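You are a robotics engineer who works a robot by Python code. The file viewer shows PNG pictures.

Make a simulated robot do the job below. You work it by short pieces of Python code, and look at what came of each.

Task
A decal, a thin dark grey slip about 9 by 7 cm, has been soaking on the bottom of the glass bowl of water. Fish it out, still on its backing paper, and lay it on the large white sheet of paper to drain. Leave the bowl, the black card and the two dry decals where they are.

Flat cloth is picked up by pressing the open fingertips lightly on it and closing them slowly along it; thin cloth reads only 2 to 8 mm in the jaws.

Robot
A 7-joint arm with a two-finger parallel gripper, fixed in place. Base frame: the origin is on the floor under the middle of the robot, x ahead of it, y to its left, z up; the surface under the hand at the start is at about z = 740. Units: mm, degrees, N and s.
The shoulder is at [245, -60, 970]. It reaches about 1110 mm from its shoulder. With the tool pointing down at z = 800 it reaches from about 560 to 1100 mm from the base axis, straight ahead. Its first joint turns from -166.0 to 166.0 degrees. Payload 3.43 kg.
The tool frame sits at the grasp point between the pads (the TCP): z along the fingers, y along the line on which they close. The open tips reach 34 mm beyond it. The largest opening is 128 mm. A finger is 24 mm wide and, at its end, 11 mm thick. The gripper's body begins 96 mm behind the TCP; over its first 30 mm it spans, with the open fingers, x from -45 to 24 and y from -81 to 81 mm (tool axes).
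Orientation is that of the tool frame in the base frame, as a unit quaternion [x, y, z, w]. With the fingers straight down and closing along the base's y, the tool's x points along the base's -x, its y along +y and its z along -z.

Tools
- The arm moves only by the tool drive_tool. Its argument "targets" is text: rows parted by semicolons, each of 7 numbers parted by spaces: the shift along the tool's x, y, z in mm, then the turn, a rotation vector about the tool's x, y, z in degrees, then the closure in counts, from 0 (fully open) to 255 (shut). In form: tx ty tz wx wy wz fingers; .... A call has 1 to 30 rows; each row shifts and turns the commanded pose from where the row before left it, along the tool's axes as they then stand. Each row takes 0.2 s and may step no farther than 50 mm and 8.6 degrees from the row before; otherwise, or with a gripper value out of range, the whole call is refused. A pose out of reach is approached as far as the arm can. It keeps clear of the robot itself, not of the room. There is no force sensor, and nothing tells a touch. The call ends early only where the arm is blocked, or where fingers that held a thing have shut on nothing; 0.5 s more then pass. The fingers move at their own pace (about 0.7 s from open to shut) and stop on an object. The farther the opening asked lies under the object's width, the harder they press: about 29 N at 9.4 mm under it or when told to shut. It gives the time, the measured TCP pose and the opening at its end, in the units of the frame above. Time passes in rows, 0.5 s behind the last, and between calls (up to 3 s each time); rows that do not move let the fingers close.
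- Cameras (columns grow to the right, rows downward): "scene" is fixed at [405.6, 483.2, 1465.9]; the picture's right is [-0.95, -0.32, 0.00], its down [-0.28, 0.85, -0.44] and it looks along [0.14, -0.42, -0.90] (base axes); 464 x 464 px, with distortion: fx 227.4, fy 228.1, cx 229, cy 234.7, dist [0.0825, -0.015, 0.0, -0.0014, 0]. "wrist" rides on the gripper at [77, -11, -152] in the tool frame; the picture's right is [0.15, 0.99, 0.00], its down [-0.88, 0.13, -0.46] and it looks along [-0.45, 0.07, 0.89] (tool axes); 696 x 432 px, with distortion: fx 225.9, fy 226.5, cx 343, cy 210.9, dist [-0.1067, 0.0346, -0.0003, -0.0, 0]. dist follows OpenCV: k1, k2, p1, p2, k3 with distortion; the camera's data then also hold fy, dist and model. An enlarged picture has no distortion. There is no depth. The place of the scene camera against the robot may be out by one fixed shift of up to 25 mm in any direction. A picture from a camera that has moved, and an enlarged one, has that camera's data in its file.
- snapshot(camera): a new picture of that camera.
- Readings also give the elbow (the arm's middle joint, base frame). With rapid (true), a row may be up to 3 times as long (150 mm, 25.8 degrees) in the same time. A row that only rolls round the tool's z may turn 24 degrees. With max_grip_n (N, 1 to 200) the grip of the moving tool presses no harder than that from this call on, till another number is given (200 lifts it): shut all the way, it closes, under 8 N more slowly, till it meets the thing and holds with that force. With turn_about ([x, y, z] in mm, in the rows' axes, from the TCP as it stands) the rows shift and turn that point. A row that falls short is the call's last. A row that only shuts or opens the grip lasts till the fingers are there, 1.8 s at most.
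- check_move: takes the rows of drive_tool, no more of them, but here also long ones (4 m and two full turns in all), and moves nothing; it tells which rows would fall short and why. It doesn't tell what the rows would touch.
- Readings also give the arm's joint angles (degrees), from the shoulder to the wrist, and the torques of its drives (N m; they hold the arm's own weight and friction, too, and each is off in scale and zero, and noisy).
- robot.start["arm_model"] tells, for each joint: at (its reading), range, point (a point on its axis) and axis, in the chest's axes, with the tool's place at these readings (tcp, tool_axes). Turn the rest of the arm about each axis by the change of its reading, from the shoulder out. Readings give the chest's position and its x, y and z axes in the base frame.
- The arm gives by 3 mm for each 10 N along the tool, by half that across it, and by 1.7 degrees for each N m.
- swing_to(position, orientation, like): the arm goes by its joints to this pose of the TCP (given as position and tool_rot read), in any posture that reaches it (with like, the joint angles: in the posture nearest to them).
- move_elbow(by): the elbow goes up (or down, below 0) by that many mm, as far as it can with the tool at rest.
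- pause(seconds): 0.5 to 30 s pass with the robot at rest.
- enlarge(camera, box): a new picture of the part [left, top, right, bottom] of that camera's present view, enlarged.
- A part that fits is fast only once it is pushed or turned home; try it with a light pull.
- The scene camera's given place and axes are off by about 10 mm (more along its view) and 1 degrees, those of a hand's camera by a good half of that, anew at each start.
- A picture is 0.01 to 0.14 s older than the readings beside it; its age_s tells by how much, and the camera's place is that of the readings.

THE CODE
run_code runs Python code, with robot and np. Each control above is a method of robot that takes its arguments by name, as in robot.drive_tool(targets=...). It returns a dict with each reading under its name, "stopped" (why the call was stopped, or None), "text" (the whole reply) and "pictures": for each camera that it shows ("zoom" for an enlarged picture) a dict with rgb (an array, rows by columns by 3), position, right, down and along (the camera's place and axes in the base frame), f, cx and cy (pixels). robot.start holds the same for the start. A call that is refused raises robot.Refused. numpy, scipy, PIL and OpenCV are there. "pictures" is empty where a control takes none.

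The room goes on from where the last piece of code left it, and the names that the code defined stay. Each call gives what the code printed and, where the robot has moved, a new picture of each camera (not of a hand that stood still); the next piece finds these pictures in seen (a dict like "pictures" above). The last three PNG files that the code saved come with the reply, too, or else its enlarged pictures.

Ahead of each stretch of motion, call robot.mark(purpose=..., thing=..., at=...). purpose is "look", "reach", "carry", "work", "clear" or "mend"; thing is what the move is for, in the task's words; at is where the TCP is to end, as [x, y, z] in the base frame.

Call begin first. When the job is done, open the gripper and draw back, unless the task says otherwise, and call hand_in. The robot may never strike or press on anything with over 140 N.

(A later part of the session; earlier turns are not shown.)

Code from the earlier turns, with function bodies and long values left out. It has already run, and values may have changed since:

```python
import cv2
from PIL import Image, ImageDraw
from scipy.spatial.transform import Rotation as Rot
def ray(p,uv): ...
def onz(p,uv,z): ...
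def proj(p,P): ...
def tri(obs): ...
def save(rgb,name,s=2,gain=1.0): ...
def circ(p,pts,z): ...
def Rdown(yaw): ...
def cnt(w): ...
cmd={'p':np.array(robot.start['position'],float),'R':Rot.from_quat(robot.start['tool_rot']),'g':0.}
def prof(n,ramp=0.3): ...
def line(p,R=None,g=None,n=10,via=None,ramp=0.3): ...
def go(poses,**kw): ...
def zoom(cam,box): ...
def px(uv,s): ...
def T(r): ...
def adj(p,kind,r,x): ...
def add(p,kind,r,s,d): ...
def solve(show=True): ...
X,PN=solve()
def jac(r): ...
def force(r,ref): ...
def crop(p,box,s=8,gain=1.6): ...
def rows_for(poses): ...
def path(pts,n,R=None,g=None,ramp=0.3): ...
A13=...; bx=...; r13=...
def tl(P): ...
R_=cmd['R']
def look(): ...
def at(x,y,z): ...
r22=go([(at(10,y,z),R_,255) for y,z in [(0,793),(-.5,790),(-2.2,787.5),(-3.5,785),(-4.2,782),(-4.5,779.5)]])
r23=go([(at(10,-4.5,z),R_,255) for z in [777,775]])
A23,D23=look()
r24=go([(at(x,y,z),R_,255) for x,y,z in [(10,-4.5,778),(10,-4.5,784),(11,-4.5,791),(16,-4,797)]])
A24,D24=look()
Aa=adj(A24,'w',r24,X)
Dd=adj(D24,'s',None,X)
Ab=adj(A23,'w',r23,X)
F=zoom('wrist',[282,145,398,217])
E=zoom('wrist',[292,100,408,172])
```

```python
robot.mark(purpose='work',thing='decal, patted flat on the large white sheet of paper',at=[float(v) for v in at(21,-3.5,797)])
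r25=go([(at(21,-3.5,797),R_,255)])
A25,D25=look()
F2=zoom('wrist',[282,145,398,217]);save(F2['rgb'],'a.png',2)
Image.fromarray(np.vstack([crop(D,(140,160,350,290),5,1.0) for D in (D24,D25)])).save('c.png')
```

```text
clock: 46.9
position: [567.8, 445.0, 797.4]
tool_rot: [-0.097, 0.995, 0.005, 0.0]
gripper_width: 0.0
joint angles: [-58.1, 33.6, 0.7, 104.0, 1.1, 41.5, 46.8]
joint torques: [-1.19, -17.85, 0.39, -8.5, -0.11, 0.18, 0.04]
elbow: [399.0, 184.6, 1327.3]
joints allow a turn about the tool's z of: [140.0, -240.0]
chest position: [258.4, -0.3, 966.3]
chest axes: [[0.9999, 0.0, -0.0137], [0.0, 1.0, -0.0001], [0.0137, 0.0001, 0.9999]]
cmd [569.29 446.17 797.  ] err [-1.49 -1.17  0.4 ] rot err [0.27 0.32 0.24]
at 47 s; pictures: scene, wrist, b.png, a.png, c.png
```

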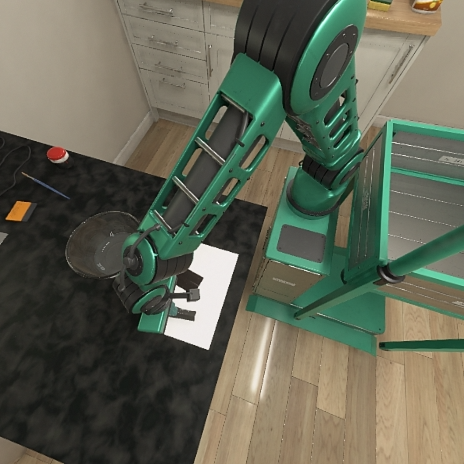

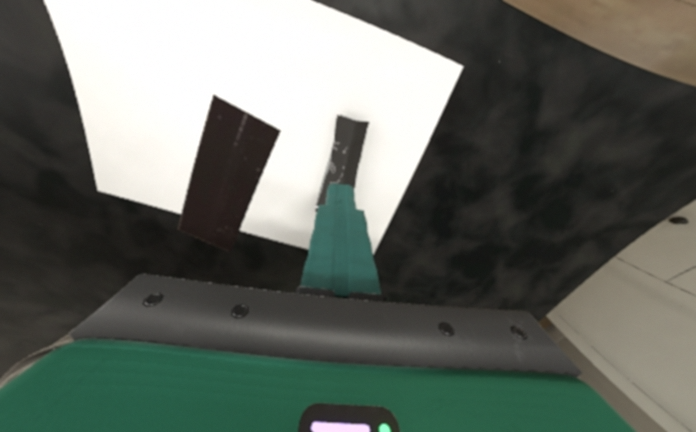

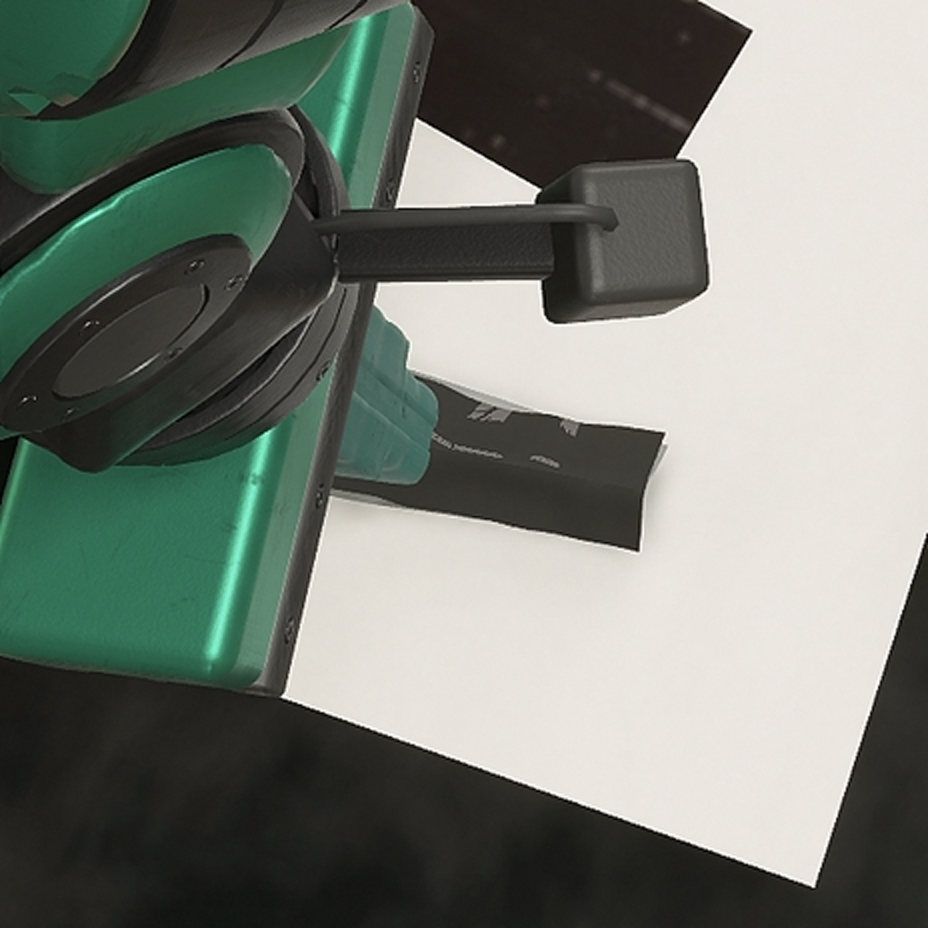

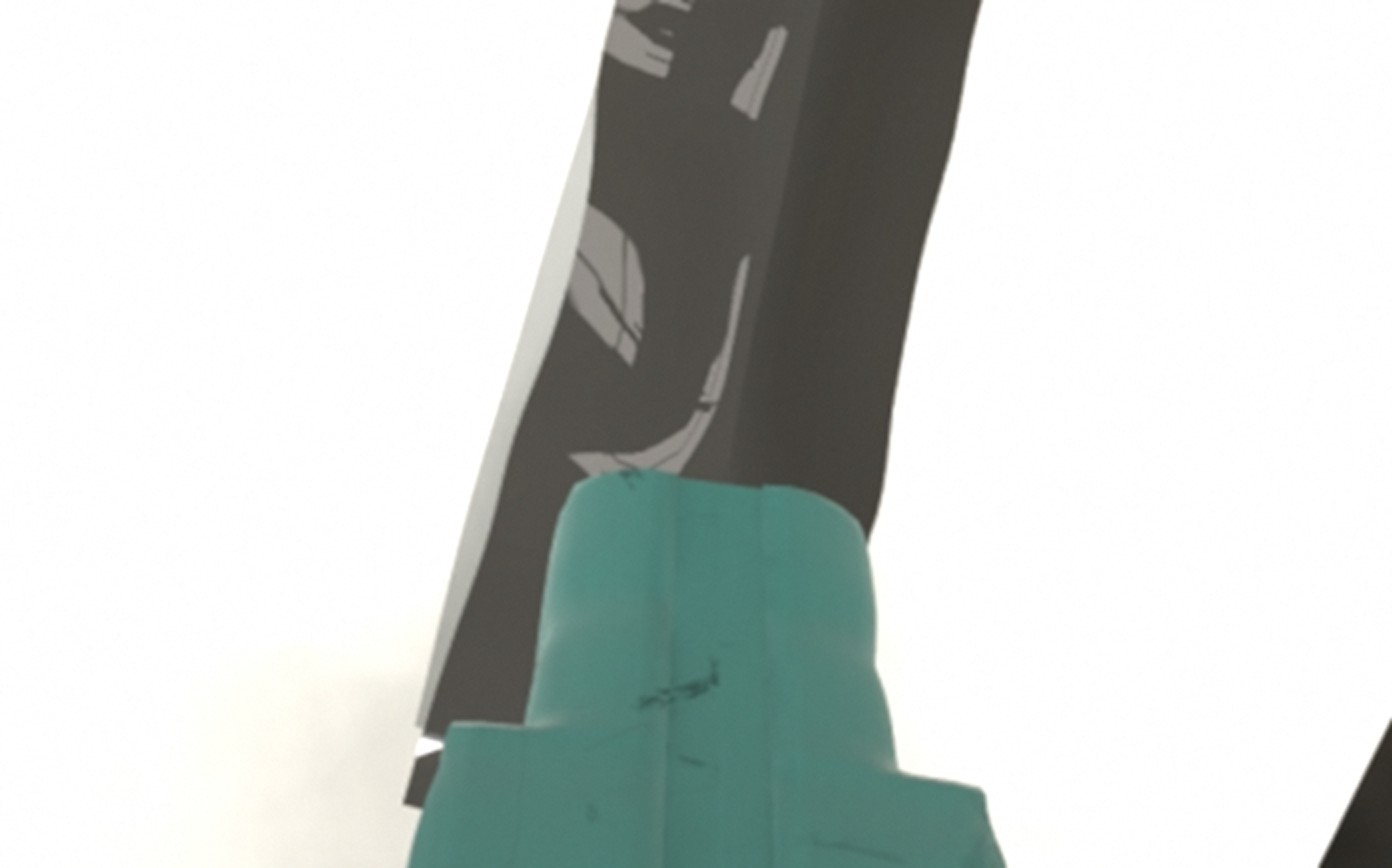

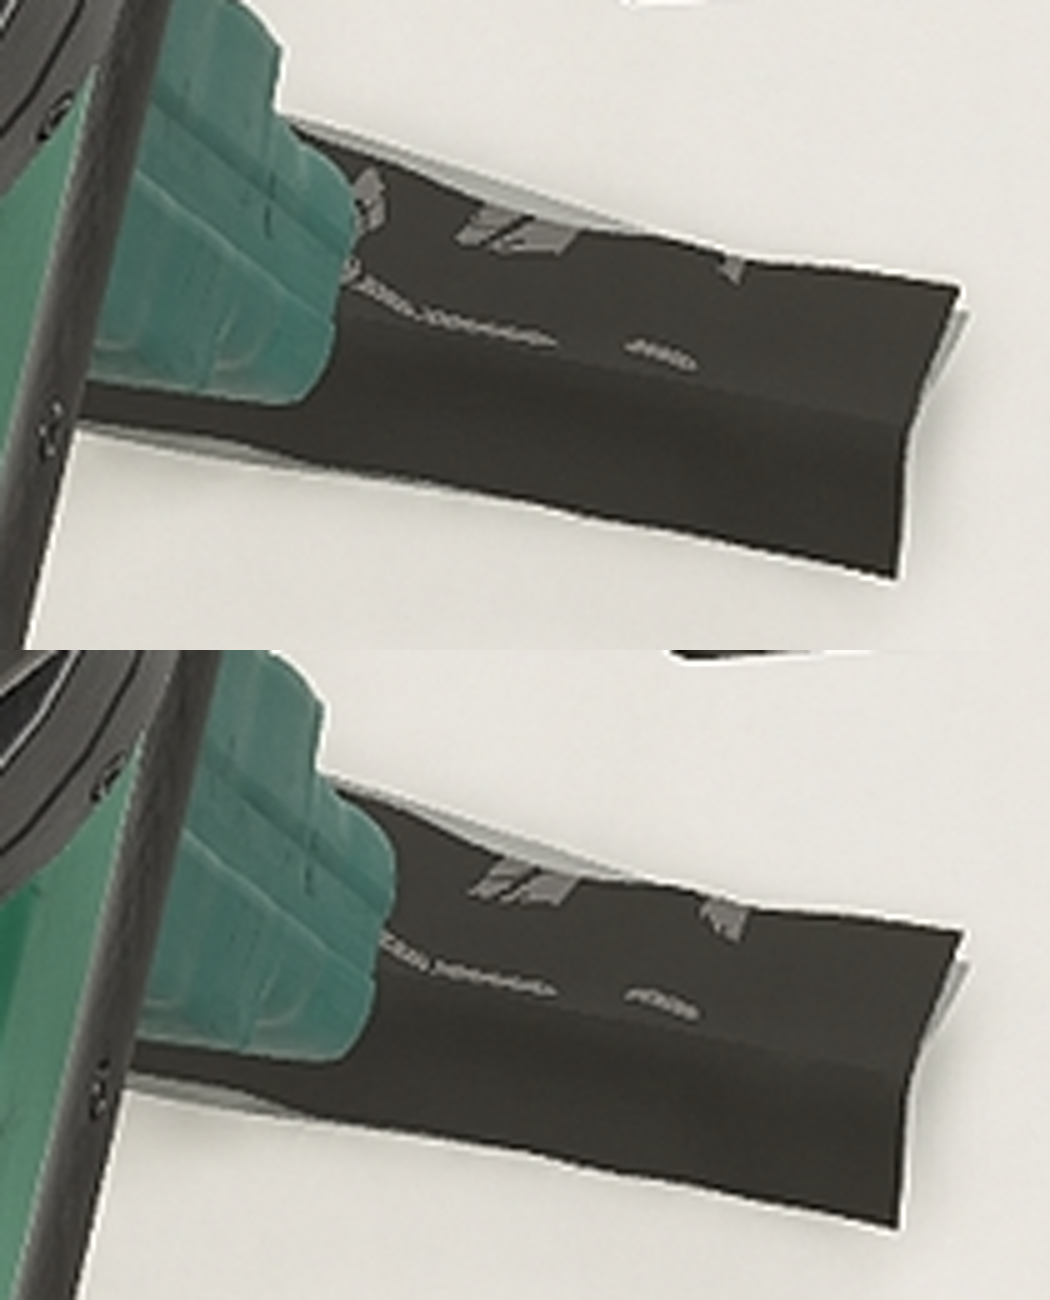

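```python
robot.mark(purpose='clear',thing='decal on the large white sheet of paper',at=[600,270,825])
r26=go(path([[573,425,815],[600,270,825]],8,g=170,ramp=0.4))
Wc=robot.snapshot(camera='wrist')['pictures']['wrist']
u=proj(adj(Wc,'w',r26,X),[548,442,745])[0];print(u)
bw=[int(u[0]-80),int(u[1]-55),int(u[0]+80),int(u[1]+55)]
A26=zoom('wrist',bw);D26=zoom('scene',bx);save(A26['rgb'],'a.png',2);save(D26['rgb'],'b.png',2)
Image.fromarray(crop(D26,(120,150,350,295),6,1.0)).save('c.png')
```

```text
clock: 48.8
position: [598.1, 270.6, 823.8]
tool_rot: [-0.094, 0.996, 0.003, 0.003]
gripper_width: 41.5
joint angles: [-48.1, 20.2, -4.7, 123.2, -1.4, 35.7, 33.7]
joint torques: [-1.75, -13.06, -0.55, -7.65, 0.03, 0.16, 0.12]
elbow: [378.2, 84.6, 1383.8]
joints allow a turn about the tool's z of: [140.0, -200.0]
chest position: [258.4, -0.3, 966.3]
chest axes: [[0.9999, 0.0, -0.0137], [0.0, 1.0, 0.0], [0.0137, 0.0, 0.9999]]
cmd [600. 270. 825.] err [-1.9  0.6 -1.2] rot err [ 0.07 -0.04 -0.12]
[500.37 188.77]
at 49 s; pictures: scene, wrist, a.png, b.png, c.png
```

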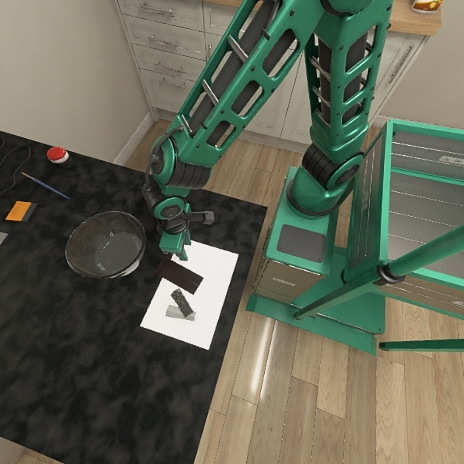

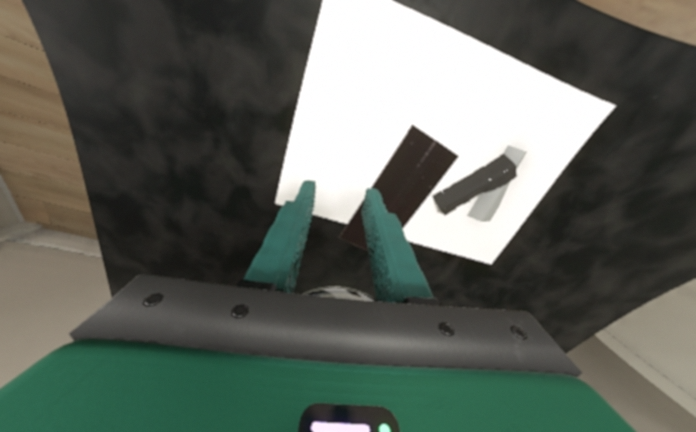

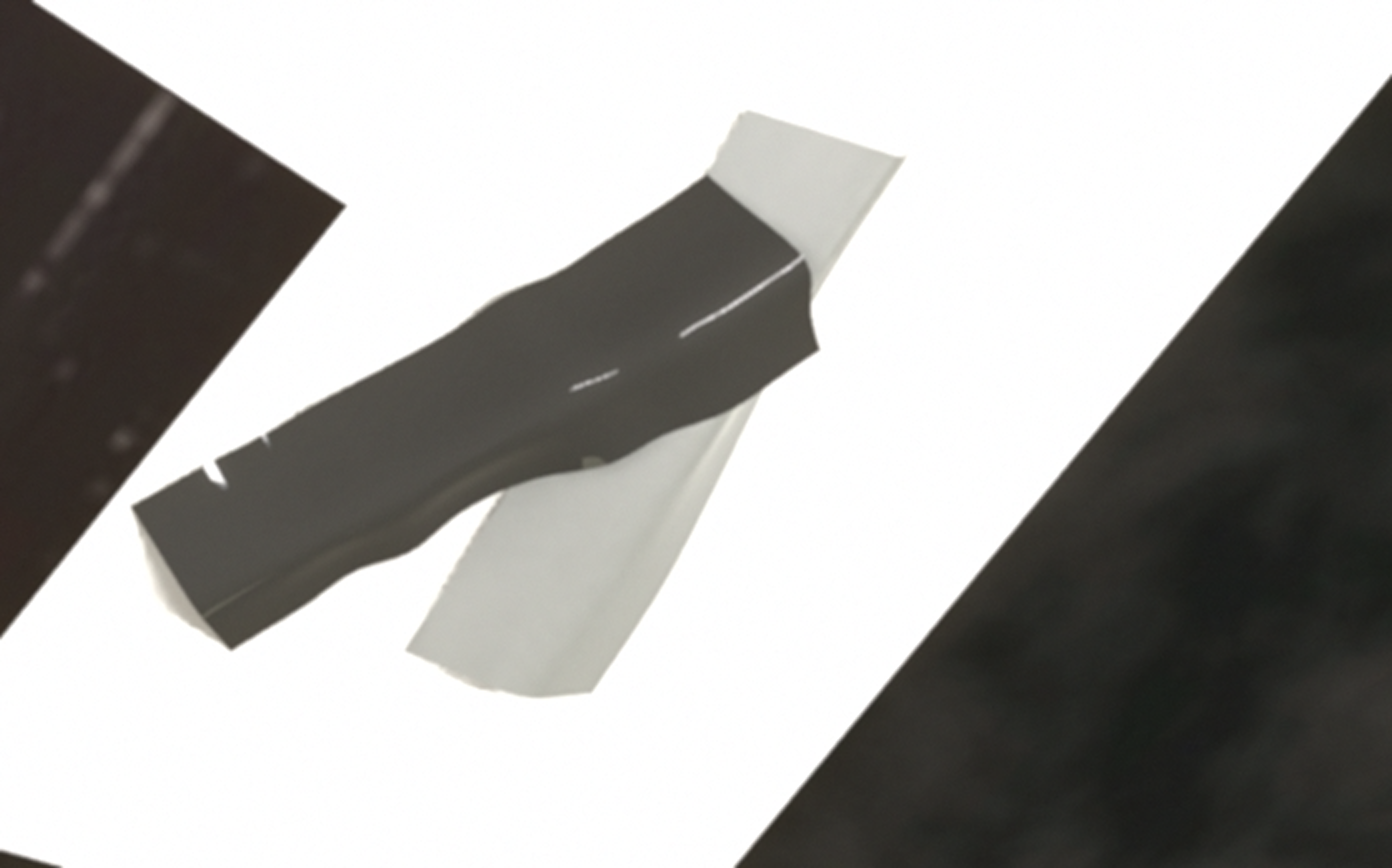

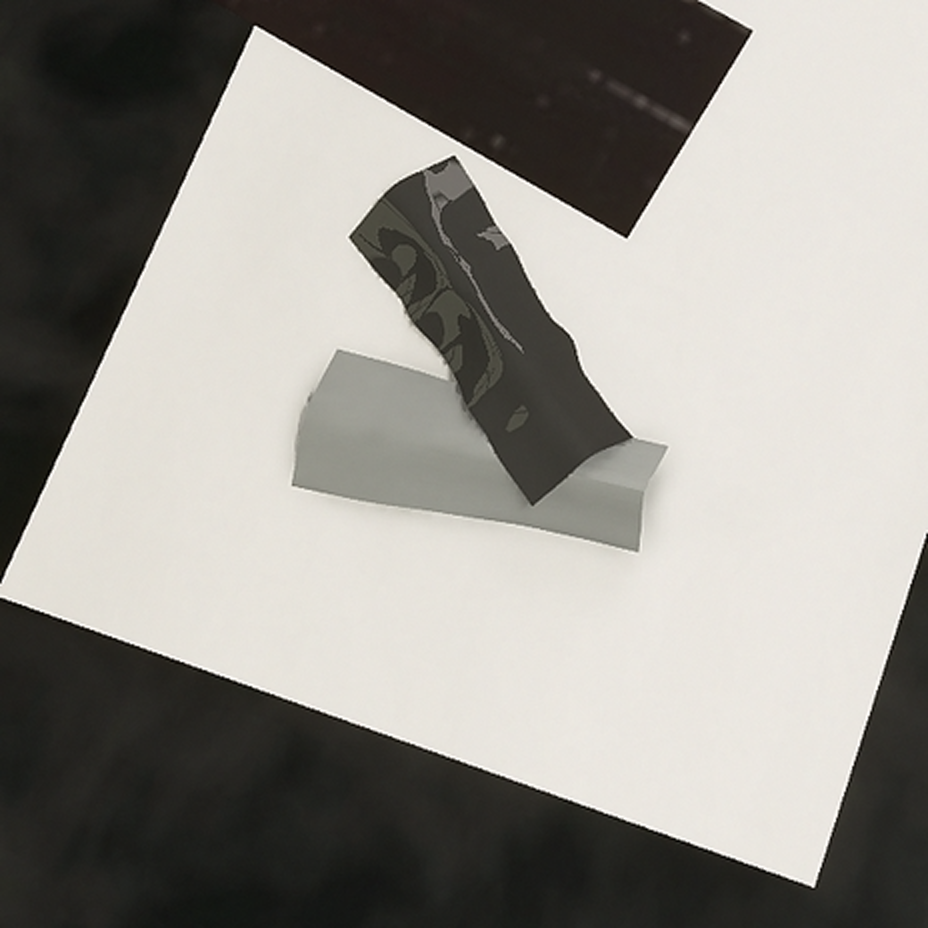

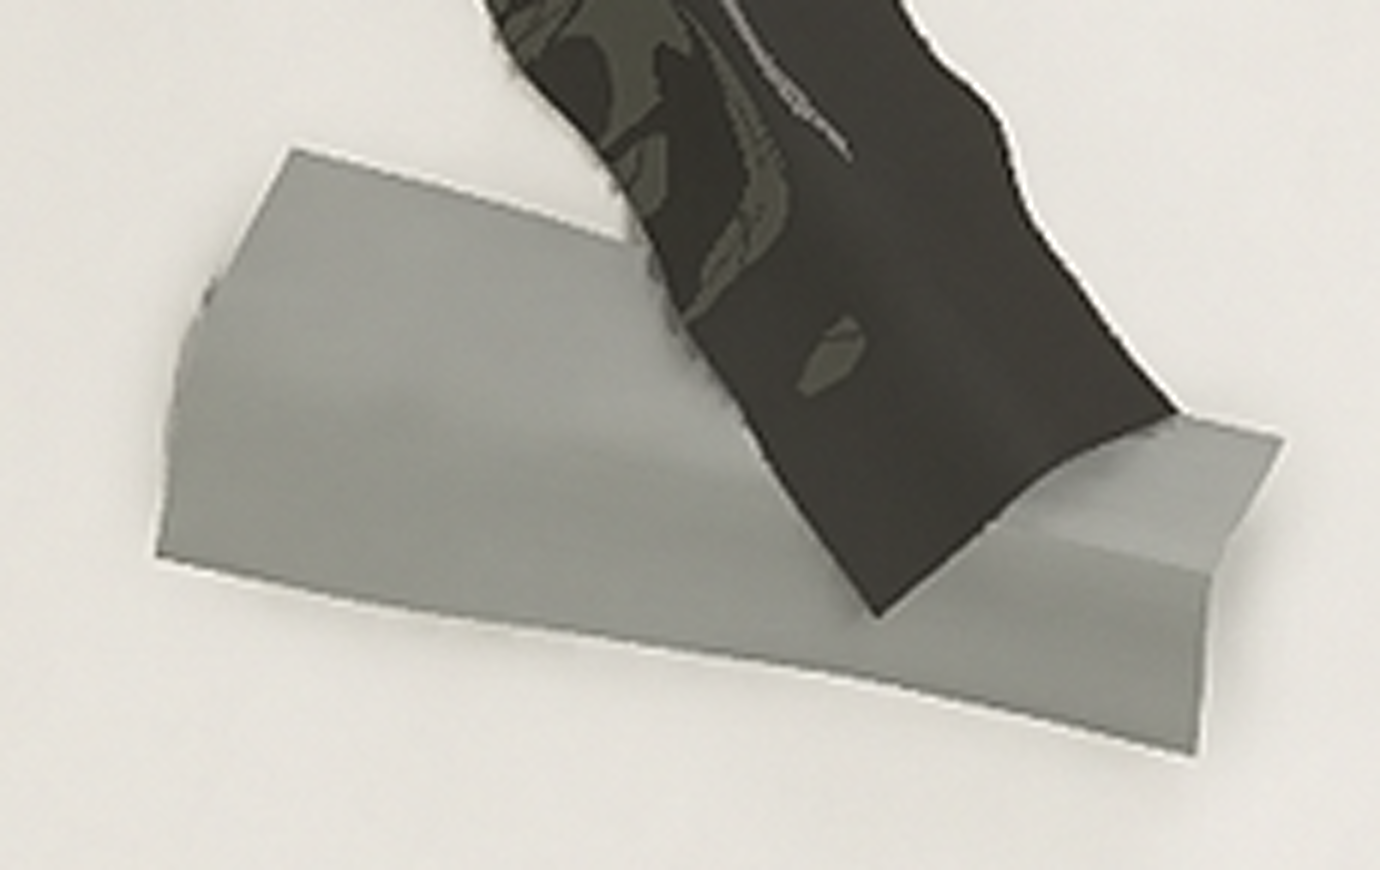

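```python
add(A26,'w',r26,2,{'c3':(346,205)})
add(A13,'w',r13,2,{'c3':(216,207)})
add(A23,'w',r23,2,{'c3':(376,172)})
X,PN=solve(False);print(X[:14])
Aa=adj(A26,'w',r26,X);Dd=adj(D26,'s',None,X)
pts={}
for n,u,v in [('card c3',(346,205),(627,238)),('b nearL',(745,111),(668,446)),('b nearR',(906,156),(639,552)),('b farL',(406,651),(337,349)),('b farR',(592,691),(292,485)),('b near ridge',(890,157),(644,491)),
 ('f nearL',(708,175),(633,438)),('f nearR',(820,349),(533,506)),('f farL',(131,507),(455,155)),('f farR',(231,651),(350,237)),('f near ridge',(806,260),(590,457)),('f far ridge',(207,622),(397,183)),('b far ridge',(545,697),(301,420))]:
    p,e=tri([(Aa,px(u,2)),(Dd,px(v,2))]);pts[n]=p;print(n,p,round(e[0],2))
for k in 'bf':
    a_=(pts[k+' nearL']+pts[k+' nearR'])/2;b_=(pts[k+' farL']+pts[k+' farR'])/2
    print(k,a_,b_,np.linalg.norm(b_-a_),np.degrees(np.arctan2(*(b_-a_)[1::-1])),np.linalg.norm(pts[k+' nearL']-pts[k+' nearR']),np.linalg.norm(pts[k+' farL']-pts[k+' farR']))
def topview(p,z=741,x0=480,x1=640,y0=350,y1=490,s=6):
    xs,ys=np.meshgrid(np.arange(x0,x1,1/s),np.arange(y1,y0,-1/s));uv=proj(p,np.stack([xs.ravel(),ys.ravel(),np.full(xs.size,z)],1)).reshape(*xs.shape,2).astype(np.float32)
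    im=cv2.remap(p['rgb'],uv[...,0],uv[...,1],cv2.INTER_CUBIC)
    for x in range(x0,x1,10): cv2.line(im,((x-x0)*s,0),((x-x0)*s,im.shape[0]),(120,160,255),1);cv2.putText(im,str(x),((x-x0)*s+2,12),0,.4,(255,0,0))
    for y in range(y0,y1,10): cv2.line(im,(0,(y1-y)*s),(im.shape[1],(y1-y)*s),(120,160,255),1);cv2.putText(im,str(y),(2,(y1-y)*s-2),0,.4,(255,0,0))
    return im
Dd['rgb']=D26['rgb'];Image.fromarray(topview(Dd)).save('a.png')
```

```text
[-14.55   5.    -5.03  -0.05   0.61  -0.49  -1.35   2.42   8.61  -0.2    0.47   0.49 737.72 747.99]
card c3 [534.17 380.75 738.67] 0.22
b nearL [505.54 425.   739.07] 0.1
b nearR [503.29 450.23 738.82] 0.02
b farL [592.82 429.03 738.4 ] 0.52
b farR [589.77 462.2  738.01] 0.62
b near ridge [505.28 437.54 751.01] 0.16
f nearL [514.42 425.89 738.95] 0.19
f nearR [529.86 448.88 748.37] 0.26
f farL [584.38 374.88 738.67] 0.25
f farR [601.53 402.52 738.31] 0.29
f near ridge [520.19 434.44 753.11] 0.26
f far ridge [593.11 387.86 750.95] 0.62
b far ridge [591.17 447.97 746.56] 1.19
b [504.42 437.62 738.94] [591.3  445.61 738.2 ] 87.24999793921882 5.259485946103163 25.337663906531656 33.31362262071978
f [522.14 437.39 743.66] [592.96 388.7  738.49] 86.09270827628428 -34.506830863907524 29.251700779439236 32.53073400770698
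at 49 s; pictures: a.png
```

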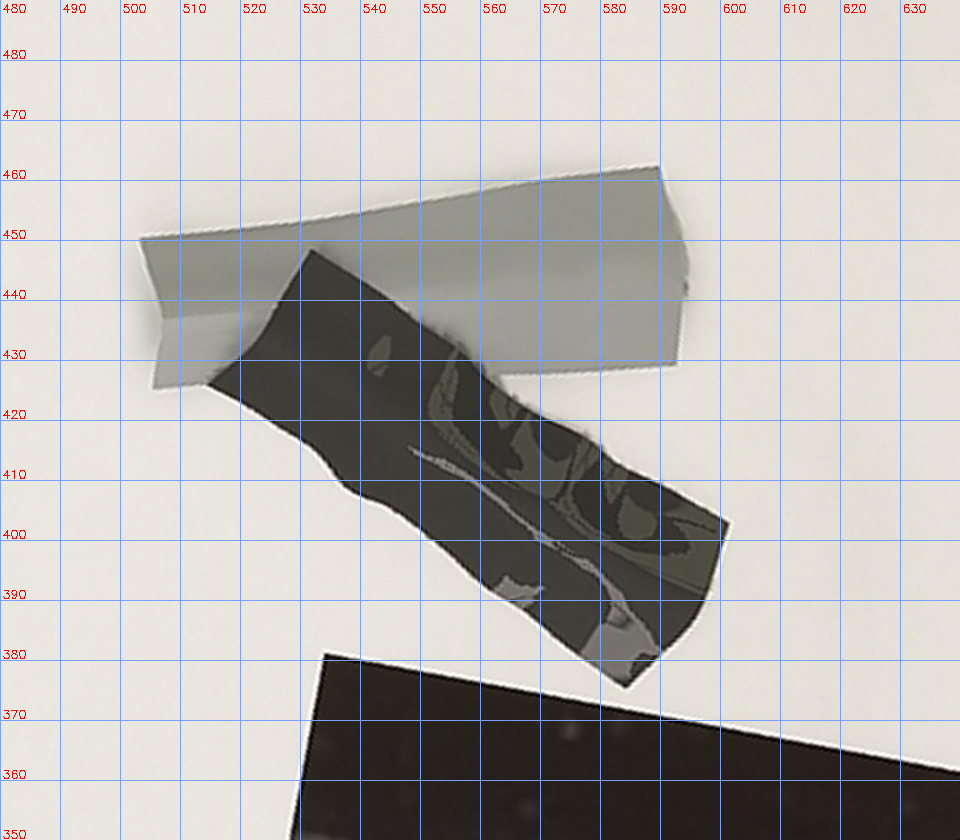

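```python
TILT=Rot.from_rotvec([0.3,-0.27,0],degrees=True)
def Ry(yaw): return TILT*Rdown(yaw)
off=np.array([2.5,0.6,0])
g0=np.array([578.7,398.0,0])+off
robot.mark(purpose='mend',thing='decal film, to be put back on its backing paper',at=[578.7,398,779])
r27=go(path([[586,370,815],g0+[0,-1,797],g0+[0,0,780]],11,R=Ry(57),g=cnt(34),ramp=0.4))
def look2():
    A=zoom('wrist',[220,90,460,260]);D=zoom('scene',bx);save(A['rgb'],'a.png',2);save(D['rgb'],'b.png',2);return A,D
A27,D27=look2()
```

```text
clock: 51.3
position: [578.6, 397.9, 780.9]
tool_rot: [0.282, 0.959, 0.001, -0.001]
gripper_width: 35.4
joint angles: [-52.5, 32.3, 3.8, 109.9, 3.2, 37.2, 86.5]
joint torques: [-1.54, -17.73, 0.81, -7.49, -0.13, 0.03, 0.02]
elbow: [411.6, 162.2, 1334.8]
joints allow a turn about the tool's z of: [90.0, -270.0]
chest position: [258.5, -0.3, 966.2]
chest axes: [[0.9999, 0.0, -0.0138], [0.0, 1.0, 0.0], [0.0138, 0.0, 0.9999]]
cmd [581.2 398.6 780. ] err [-2.6 -0.7  0.9] rot err [-0.16  0.35  0.23]
at 51 s; pictures: scene, wrist, a.png, b.png
```

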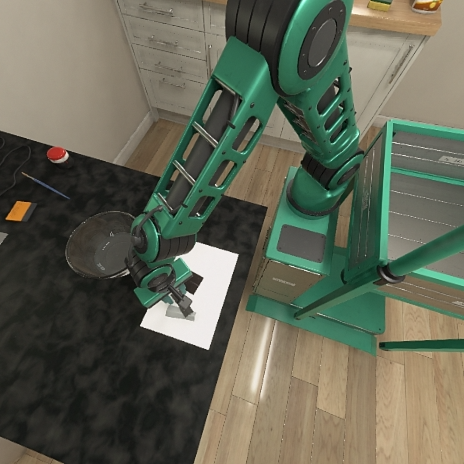

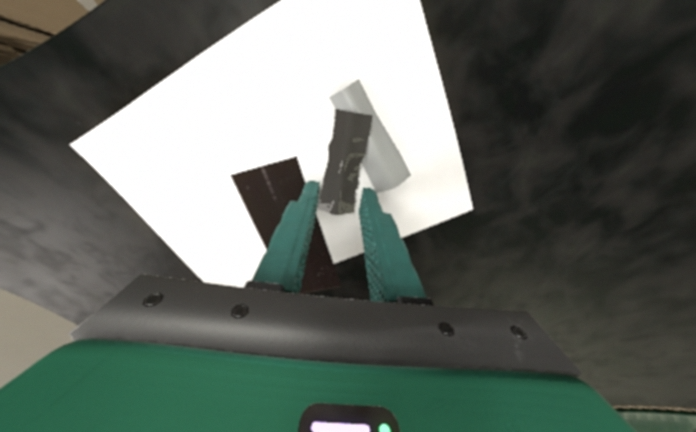

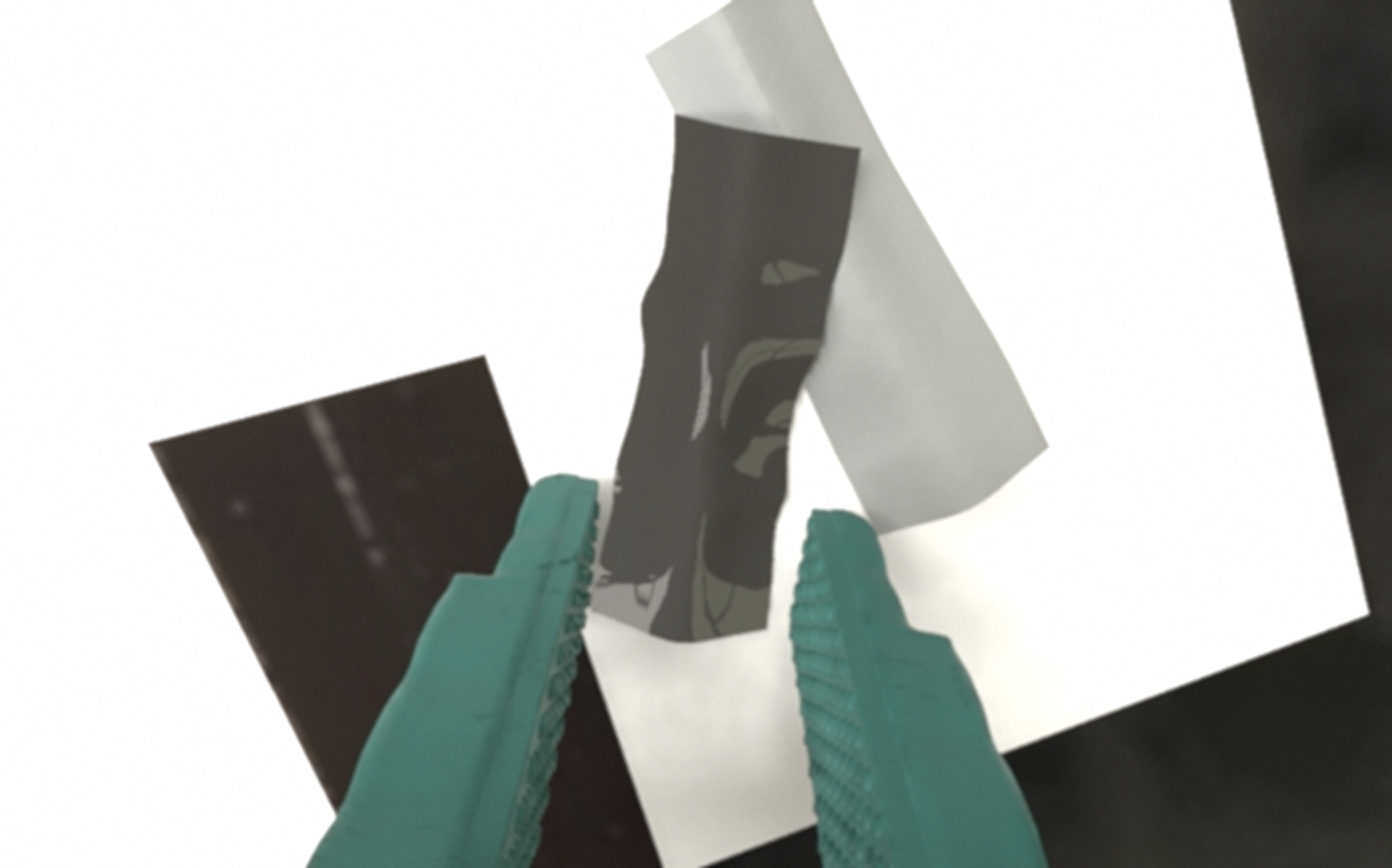

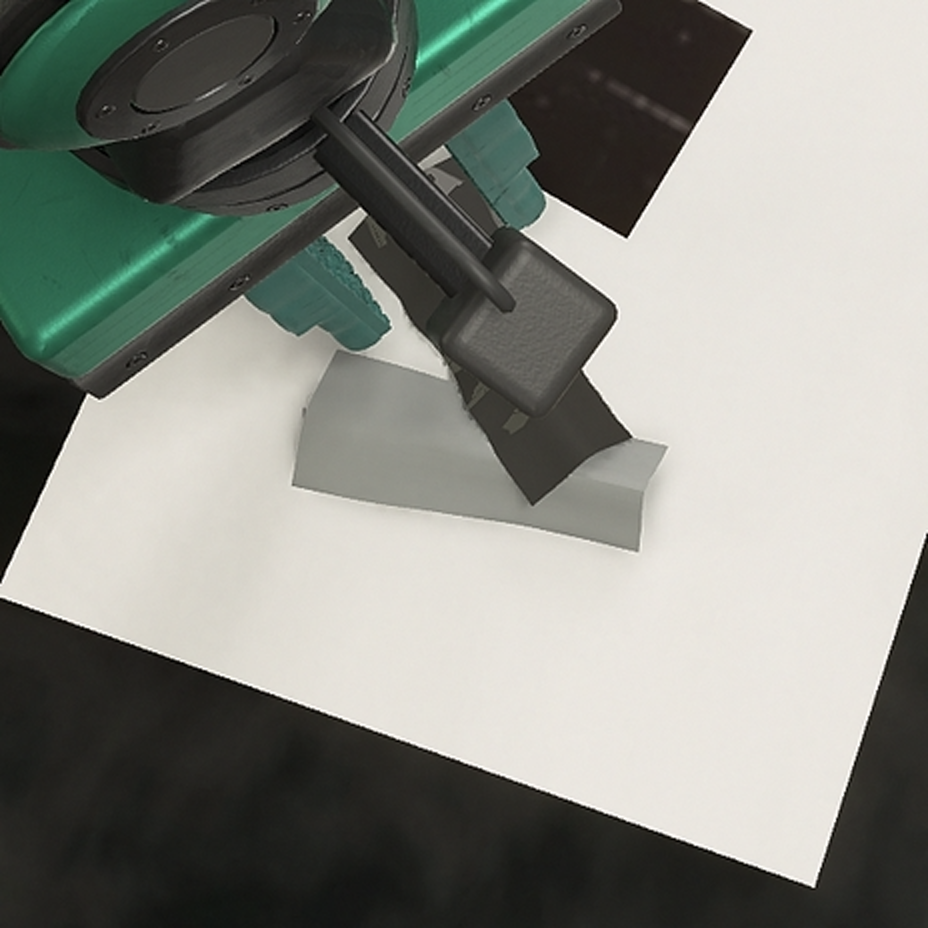

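```python
Aa=adj(A27,'w',r27,X);t,Q=T(r27)
print(np.array([tl(onz(Aa,px(u,2),739.5)) for u in [(588,609),(616,475),(643,305),(675,114),(767,629),(789,480),(805,385)]]).T)
robot.mark(purpose='mend',thing='decal film, to be put back on its backing paper',at=[578.5,398,776])
r28=go(line(g0+[-0.3,-0.4,775.3],n=2));print(force(r28,r27))
if r28['position'][2]>775.2 and force(r28,r27)[2]<2:
    r29=go([(cmd['p'],cmd['R'],g) for g in [195,203,211,219,227]])
A29,D29=look2()
```

```text
[[-15.8   10.82  40.35  69.15 -15.51  13.96  30.92]
 [-18.6  -16.   -14.47 -12.73  14.96  14.15  14.01]
 [ 41.34  41.41  41.48  41.55  41.38  41.45  41.5 ]]
clock: 52.1
position: [578.1, 397.3, 776.4]
tool_rot: [0.281, 0.96, 0.002, -0.001]
gripper_width: 35.4
joint angles: [-52.5, 32.6, 3.8, 110.3, 3.2, 36.5, 86.4]
joint torques: [-1.22, -17.67, 0.14, -7.46, -0.11, 0.05, 0.05]
elbow: [415.4, 164.4, 1330.0]
joints allow a turn about the tool's z of: [90.0, -270.0]
chest position: [258.4, -0.3, 966.2]
chest axes: [[0.9999, 0.0, -0.0137], [0.0, 1.0, 0.0], [0.0137, 0.0, 0.9999]]
cmd [580.9 398.2 775.3] err [-2.8 -0.9  1.1] rot err [-0.05  0.31  0.37]
[-0.63  0.46  0.12]
clock: 77.3
position: [577.9, 397.0, 775.9]
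tool_rot: [0.282, 0.959, 0.004, 0.0]
gripper_width: 14.5
joint angles: [-52.5, 32.5, 3.9, 110.6, 3.3, 36.1, 86.4]
joint torques: [-1.42, -17.27, 0.25, -7.64, 0.0, 0.11, 0.1]
elbow: [412.0, 162.3, 1331.4]
joints allow a turn about the tool's z of: [90.0, -270.0]
chest position: [258.4, -0.3, 966.3]
chest axes: [[0.9999, 0.0, -0.0137], [0.0, 1.0, 0.0], [0.0137, 0.0, 0.9999]]
cmd [580.9 398.2 775.3] err [-3.  -1.2  0.6] rot err [0.14 0.14 0.23]
at 77 s; pictures: scene, wrist, a.png, b.png
```

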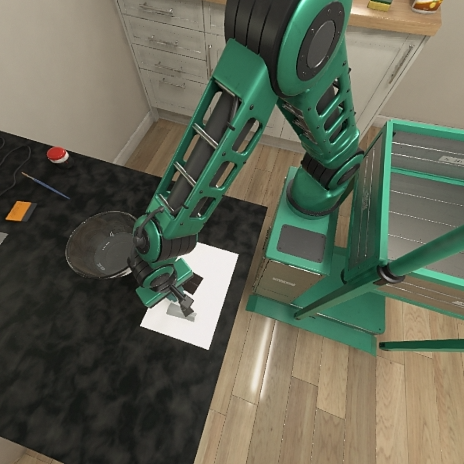

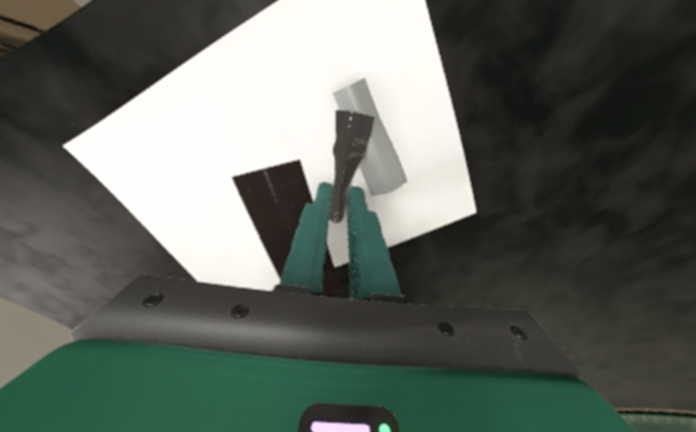

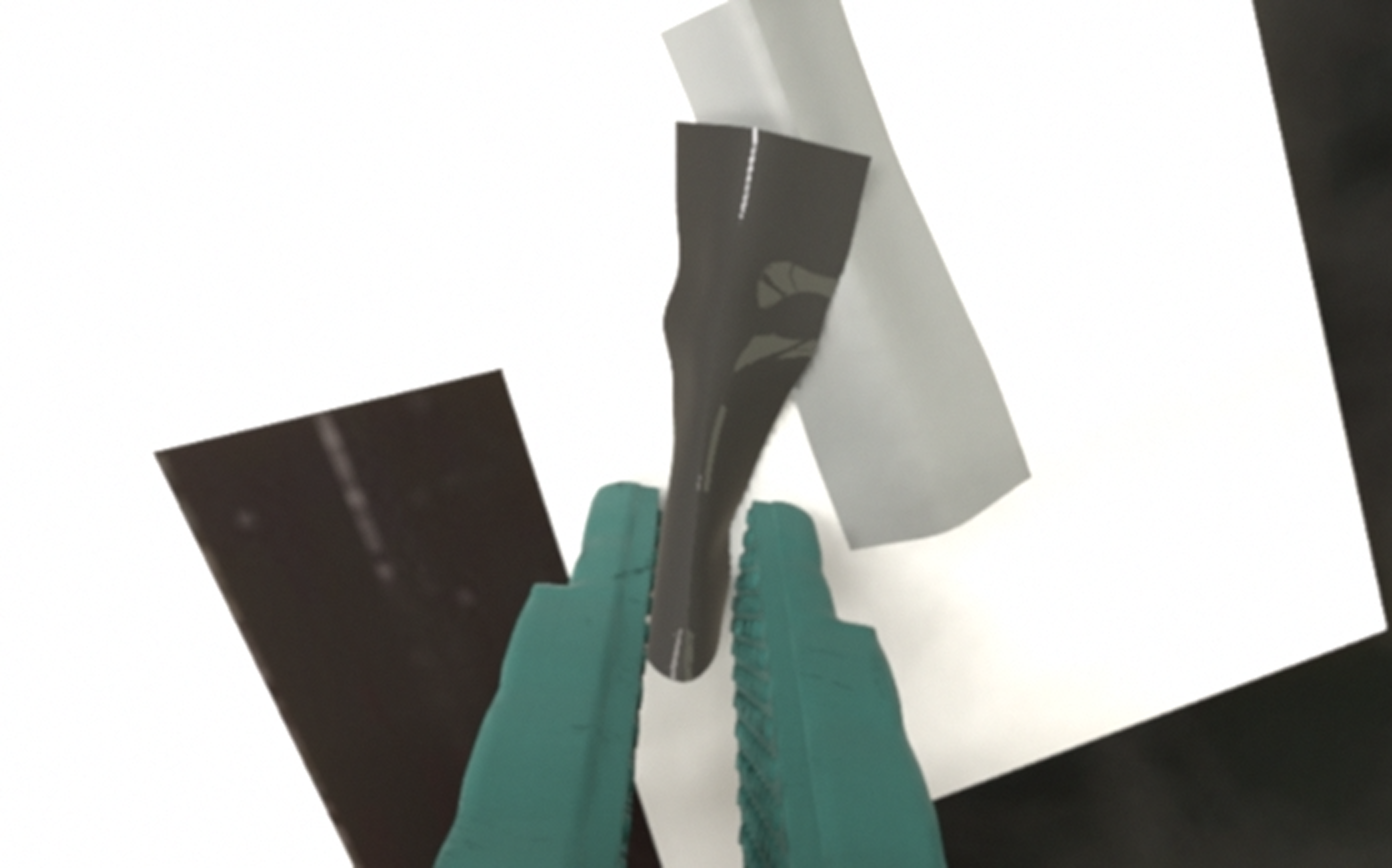

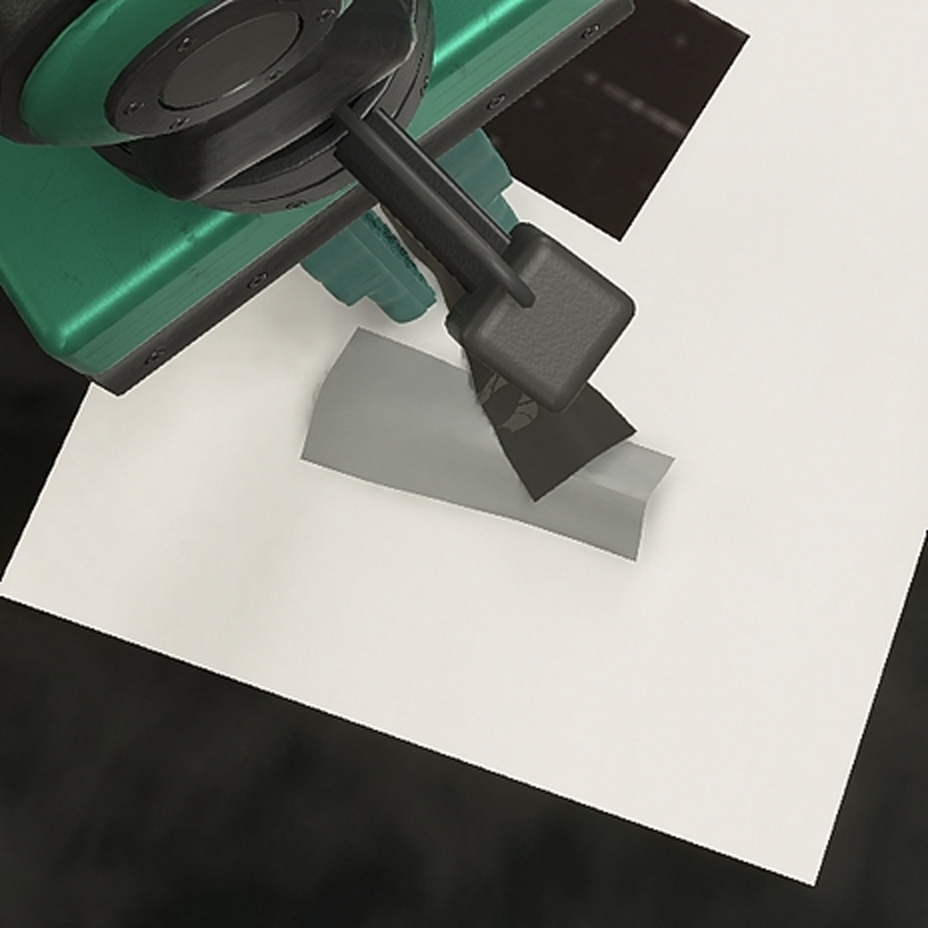

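```python
robot.mark(purpose='mend',thing='decal film, to be put back on its backing paper',at=[578,397,790])
r30=go(line(cmd['p']+[0,0,14.5],n=4))
A30,D30=look2()
```

```text
clock: 78.4
position: [579.1, 397.4, 790.0]
tool_rot: [0.282, 0.959, 0.005, 0.001]
gripper_width: 14.5
joint angles: [-52.4, 31.2, 4.1, 110.2, 3.4, 37.8, 86.5]
joint torques: [-1.72, -16.96, 0.55, -8.09, 0.05, 0.15, 0.1]
elbow: [409.0, 159.8, 1340.5]
joints allow a turn about the tool's z of: [90.0, -270.0]
chest position: [258.4, -0.3, 966.3]
chest axes: [[0.9999, 0.0, -0.0137], [0.0, 1.0, 0.0], [0.0137, 0.0, 0.9999]]
cmd [580.9 398.2 789.8] err [-1.8 -0.8  0.2] rot err [ 0.22 -0.    0.23]
at 78 s; pictures: scene, wrist, a.png, b.png
```

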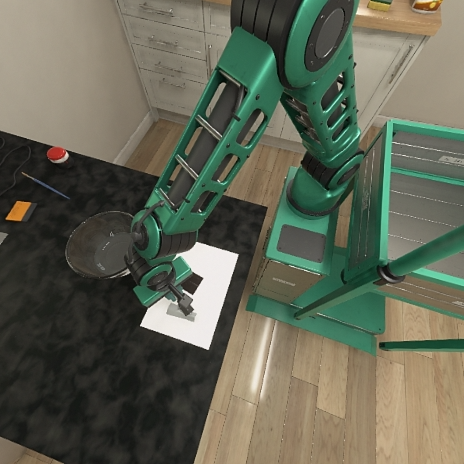

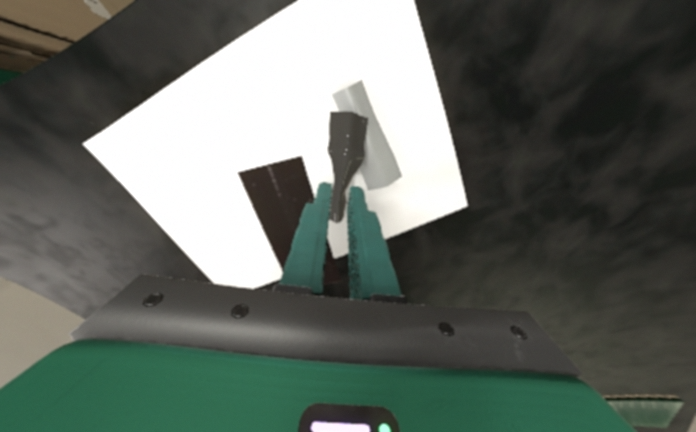

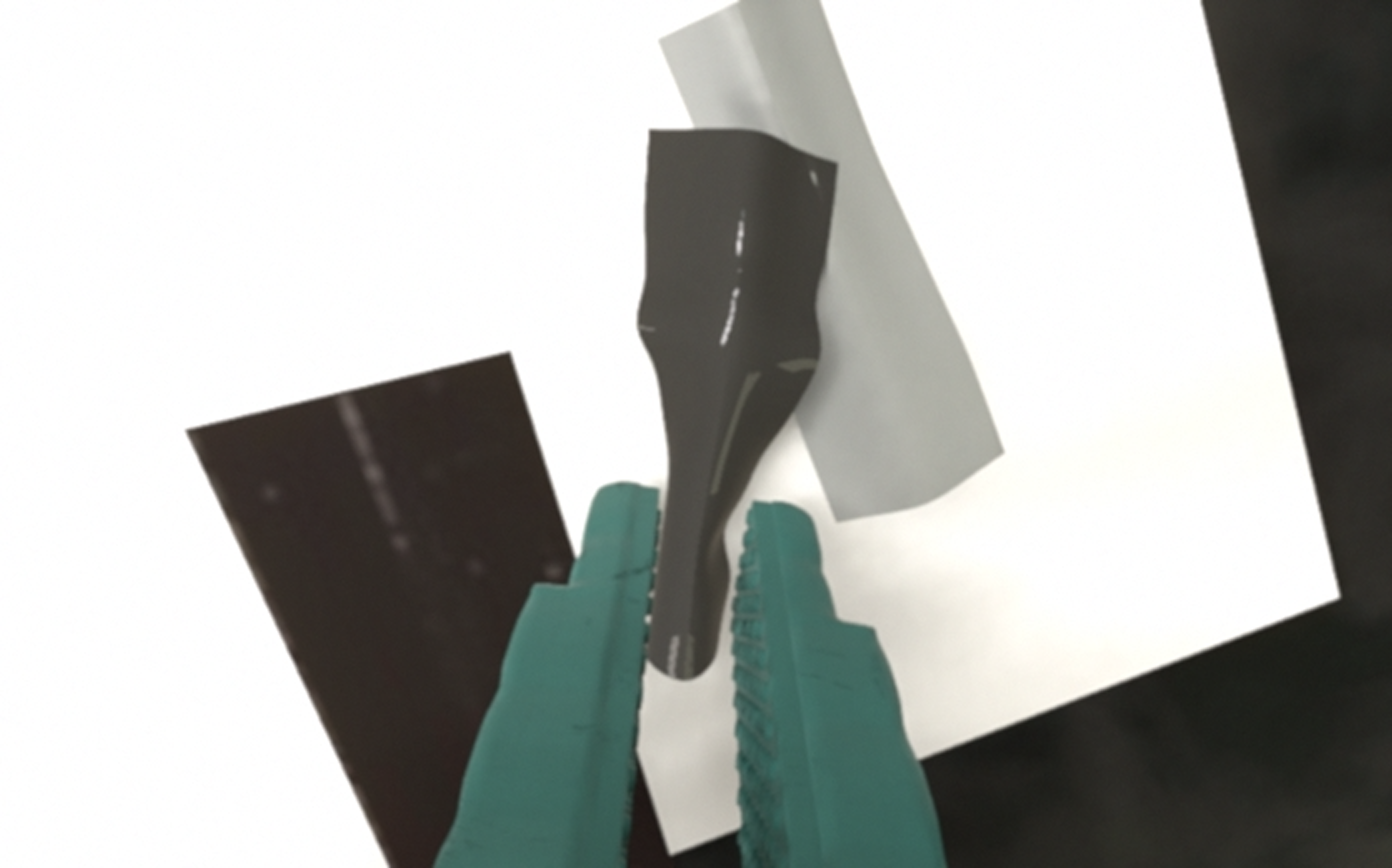

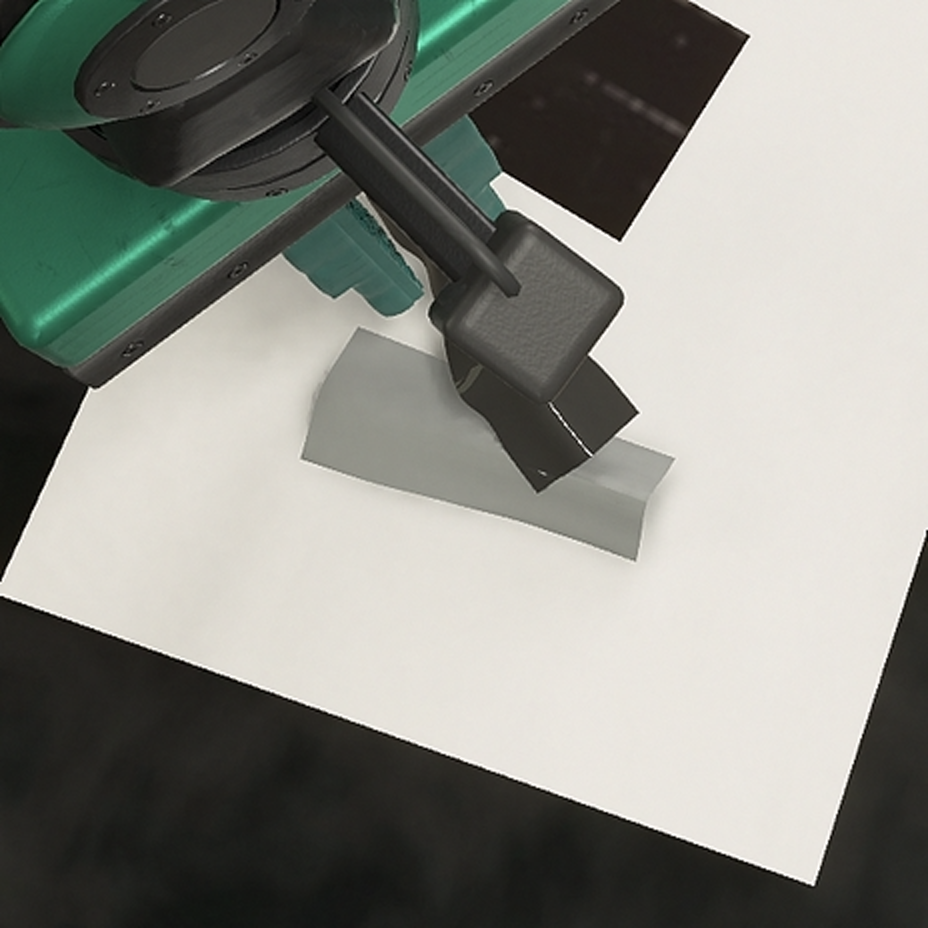

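```python
Aa=adj(A30,'w',r30,X);Dd=adj(D30,'s',None,X);t,Q=T(r30);A_=adj(A29,'w',r29,X)
B={}
for n,u,v in [('nearL',(658,39),(675,459)),('nearR',None,(636,561)),('farL',(836,521),(358,327)),('farR',(1005,452),(301,458))]:
    B[n]=onz(Dd,px(v,2),738.6);print(n,B[n],None if u is None else onz(Aa,px(u,2),738.6))
bn=(B['nearL']+B['nearR'])/2;bf=(B['farL']+B['farR'])/2;bd=(bf-bn)/np.linalg.norm(bf-bn);byaw=np.degrees(np.arctan2(bd[1],bd[0]));print(bn,bf,byaw)
for n,u,v in [('nearL',(649,129),(639,413)),('nearR',(838,163),(538,492)),('ridge',(762,131),(588,458))]:
    p,e=tri([(Aa,px(u,2)),(Dd,px(v,2))]);print(n,p,tl(p),e)
print('far ridge',tl(onz(Aa,px((681,680),2),770)))
tgt=bf-bd*16.5;tgt[2]=0
robot.mark(purpose='mend',thing='decal film, to be put back on its backing paper',at=[float(tgt[0]),float(tgt[1]),803])
c0=cmd['p'].copy();Rc=cmd['R']
P=[(c0+[0,0,5],Rc,227),(c0+[0,0,11],Rc,227)]
w=(Rc.inv()*Ry(90+byaw)).as_rotvec()
for s in prof(9,.4):
    p=c0*(1-s)+(tgt+off)*s;p[2]=804;P.append((p,Rc*Rot.from_rotvec(w*s),227))
r31=go(P)
A31,D31=look2()
```

```text
nearL [502.94 427.31 738.6 ] [503.69 425.87 738.6 ]
nearR [503.27 452.37 738.6 ] None
farL [590.53 422.45 738.6 ] [590.35 420.96 738.6 ]
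farR [590.83 455.72 738.6 ] [590.93 454.29 738.6 ]
[503.11 439.84 738.6 ] [590.68 439.09 738.6 ] -0.49528330097806744
nearL [514.66 419.69 742.47] [ 66.21 -16.62  47.42] [np.float64(0.5854087988448009), np.float64(0.5854087988449913)]
nearR [532.4  444.86 736.99] [64.91 14.09 53.22] [np.float64(0.05109851406536084), np.float64(0.0510985140653405)]
ridge [521.61 434.81 749.78] [68.55 -0.07 40.28] [np.float64(0.2792433198849459), np.float64(0.2792433198848747)]
far ridge [-17.06  -0.91  19.98]
clock: 81.0
position: [574.5, 438.3, 803.2]
tool_rot: [0.005, 1.0, 0.003, 0.002]
gripper_width: 14.5
joint angles: [-57.0, 32.8, 1.3, 104.2, 1.8, 42.0, 57.3]
joint torques: [-1.49, -18.02, 0.03, -8.59, 0.0, 0.16, 0.13]
elbow: [397.1, 177.0, 1329.5]
joints allow a turn about the tool's z of: [120.0, -250.0]
chest position: [258.4, -0.3, 966.2]
chest axes: [[0.9999, 0.0, -0.0138], [0.0, 1.0, -0.0001], [0.0138, 0.0001, 0.9999]]
cmd [576.68 439.83 804.  ] err [-2.18 -1.53 -0.8 ] rot err [ 0.04  0.04 -0.08]
at 81 s; pictures: scene, wrist, a.png, b.png
```

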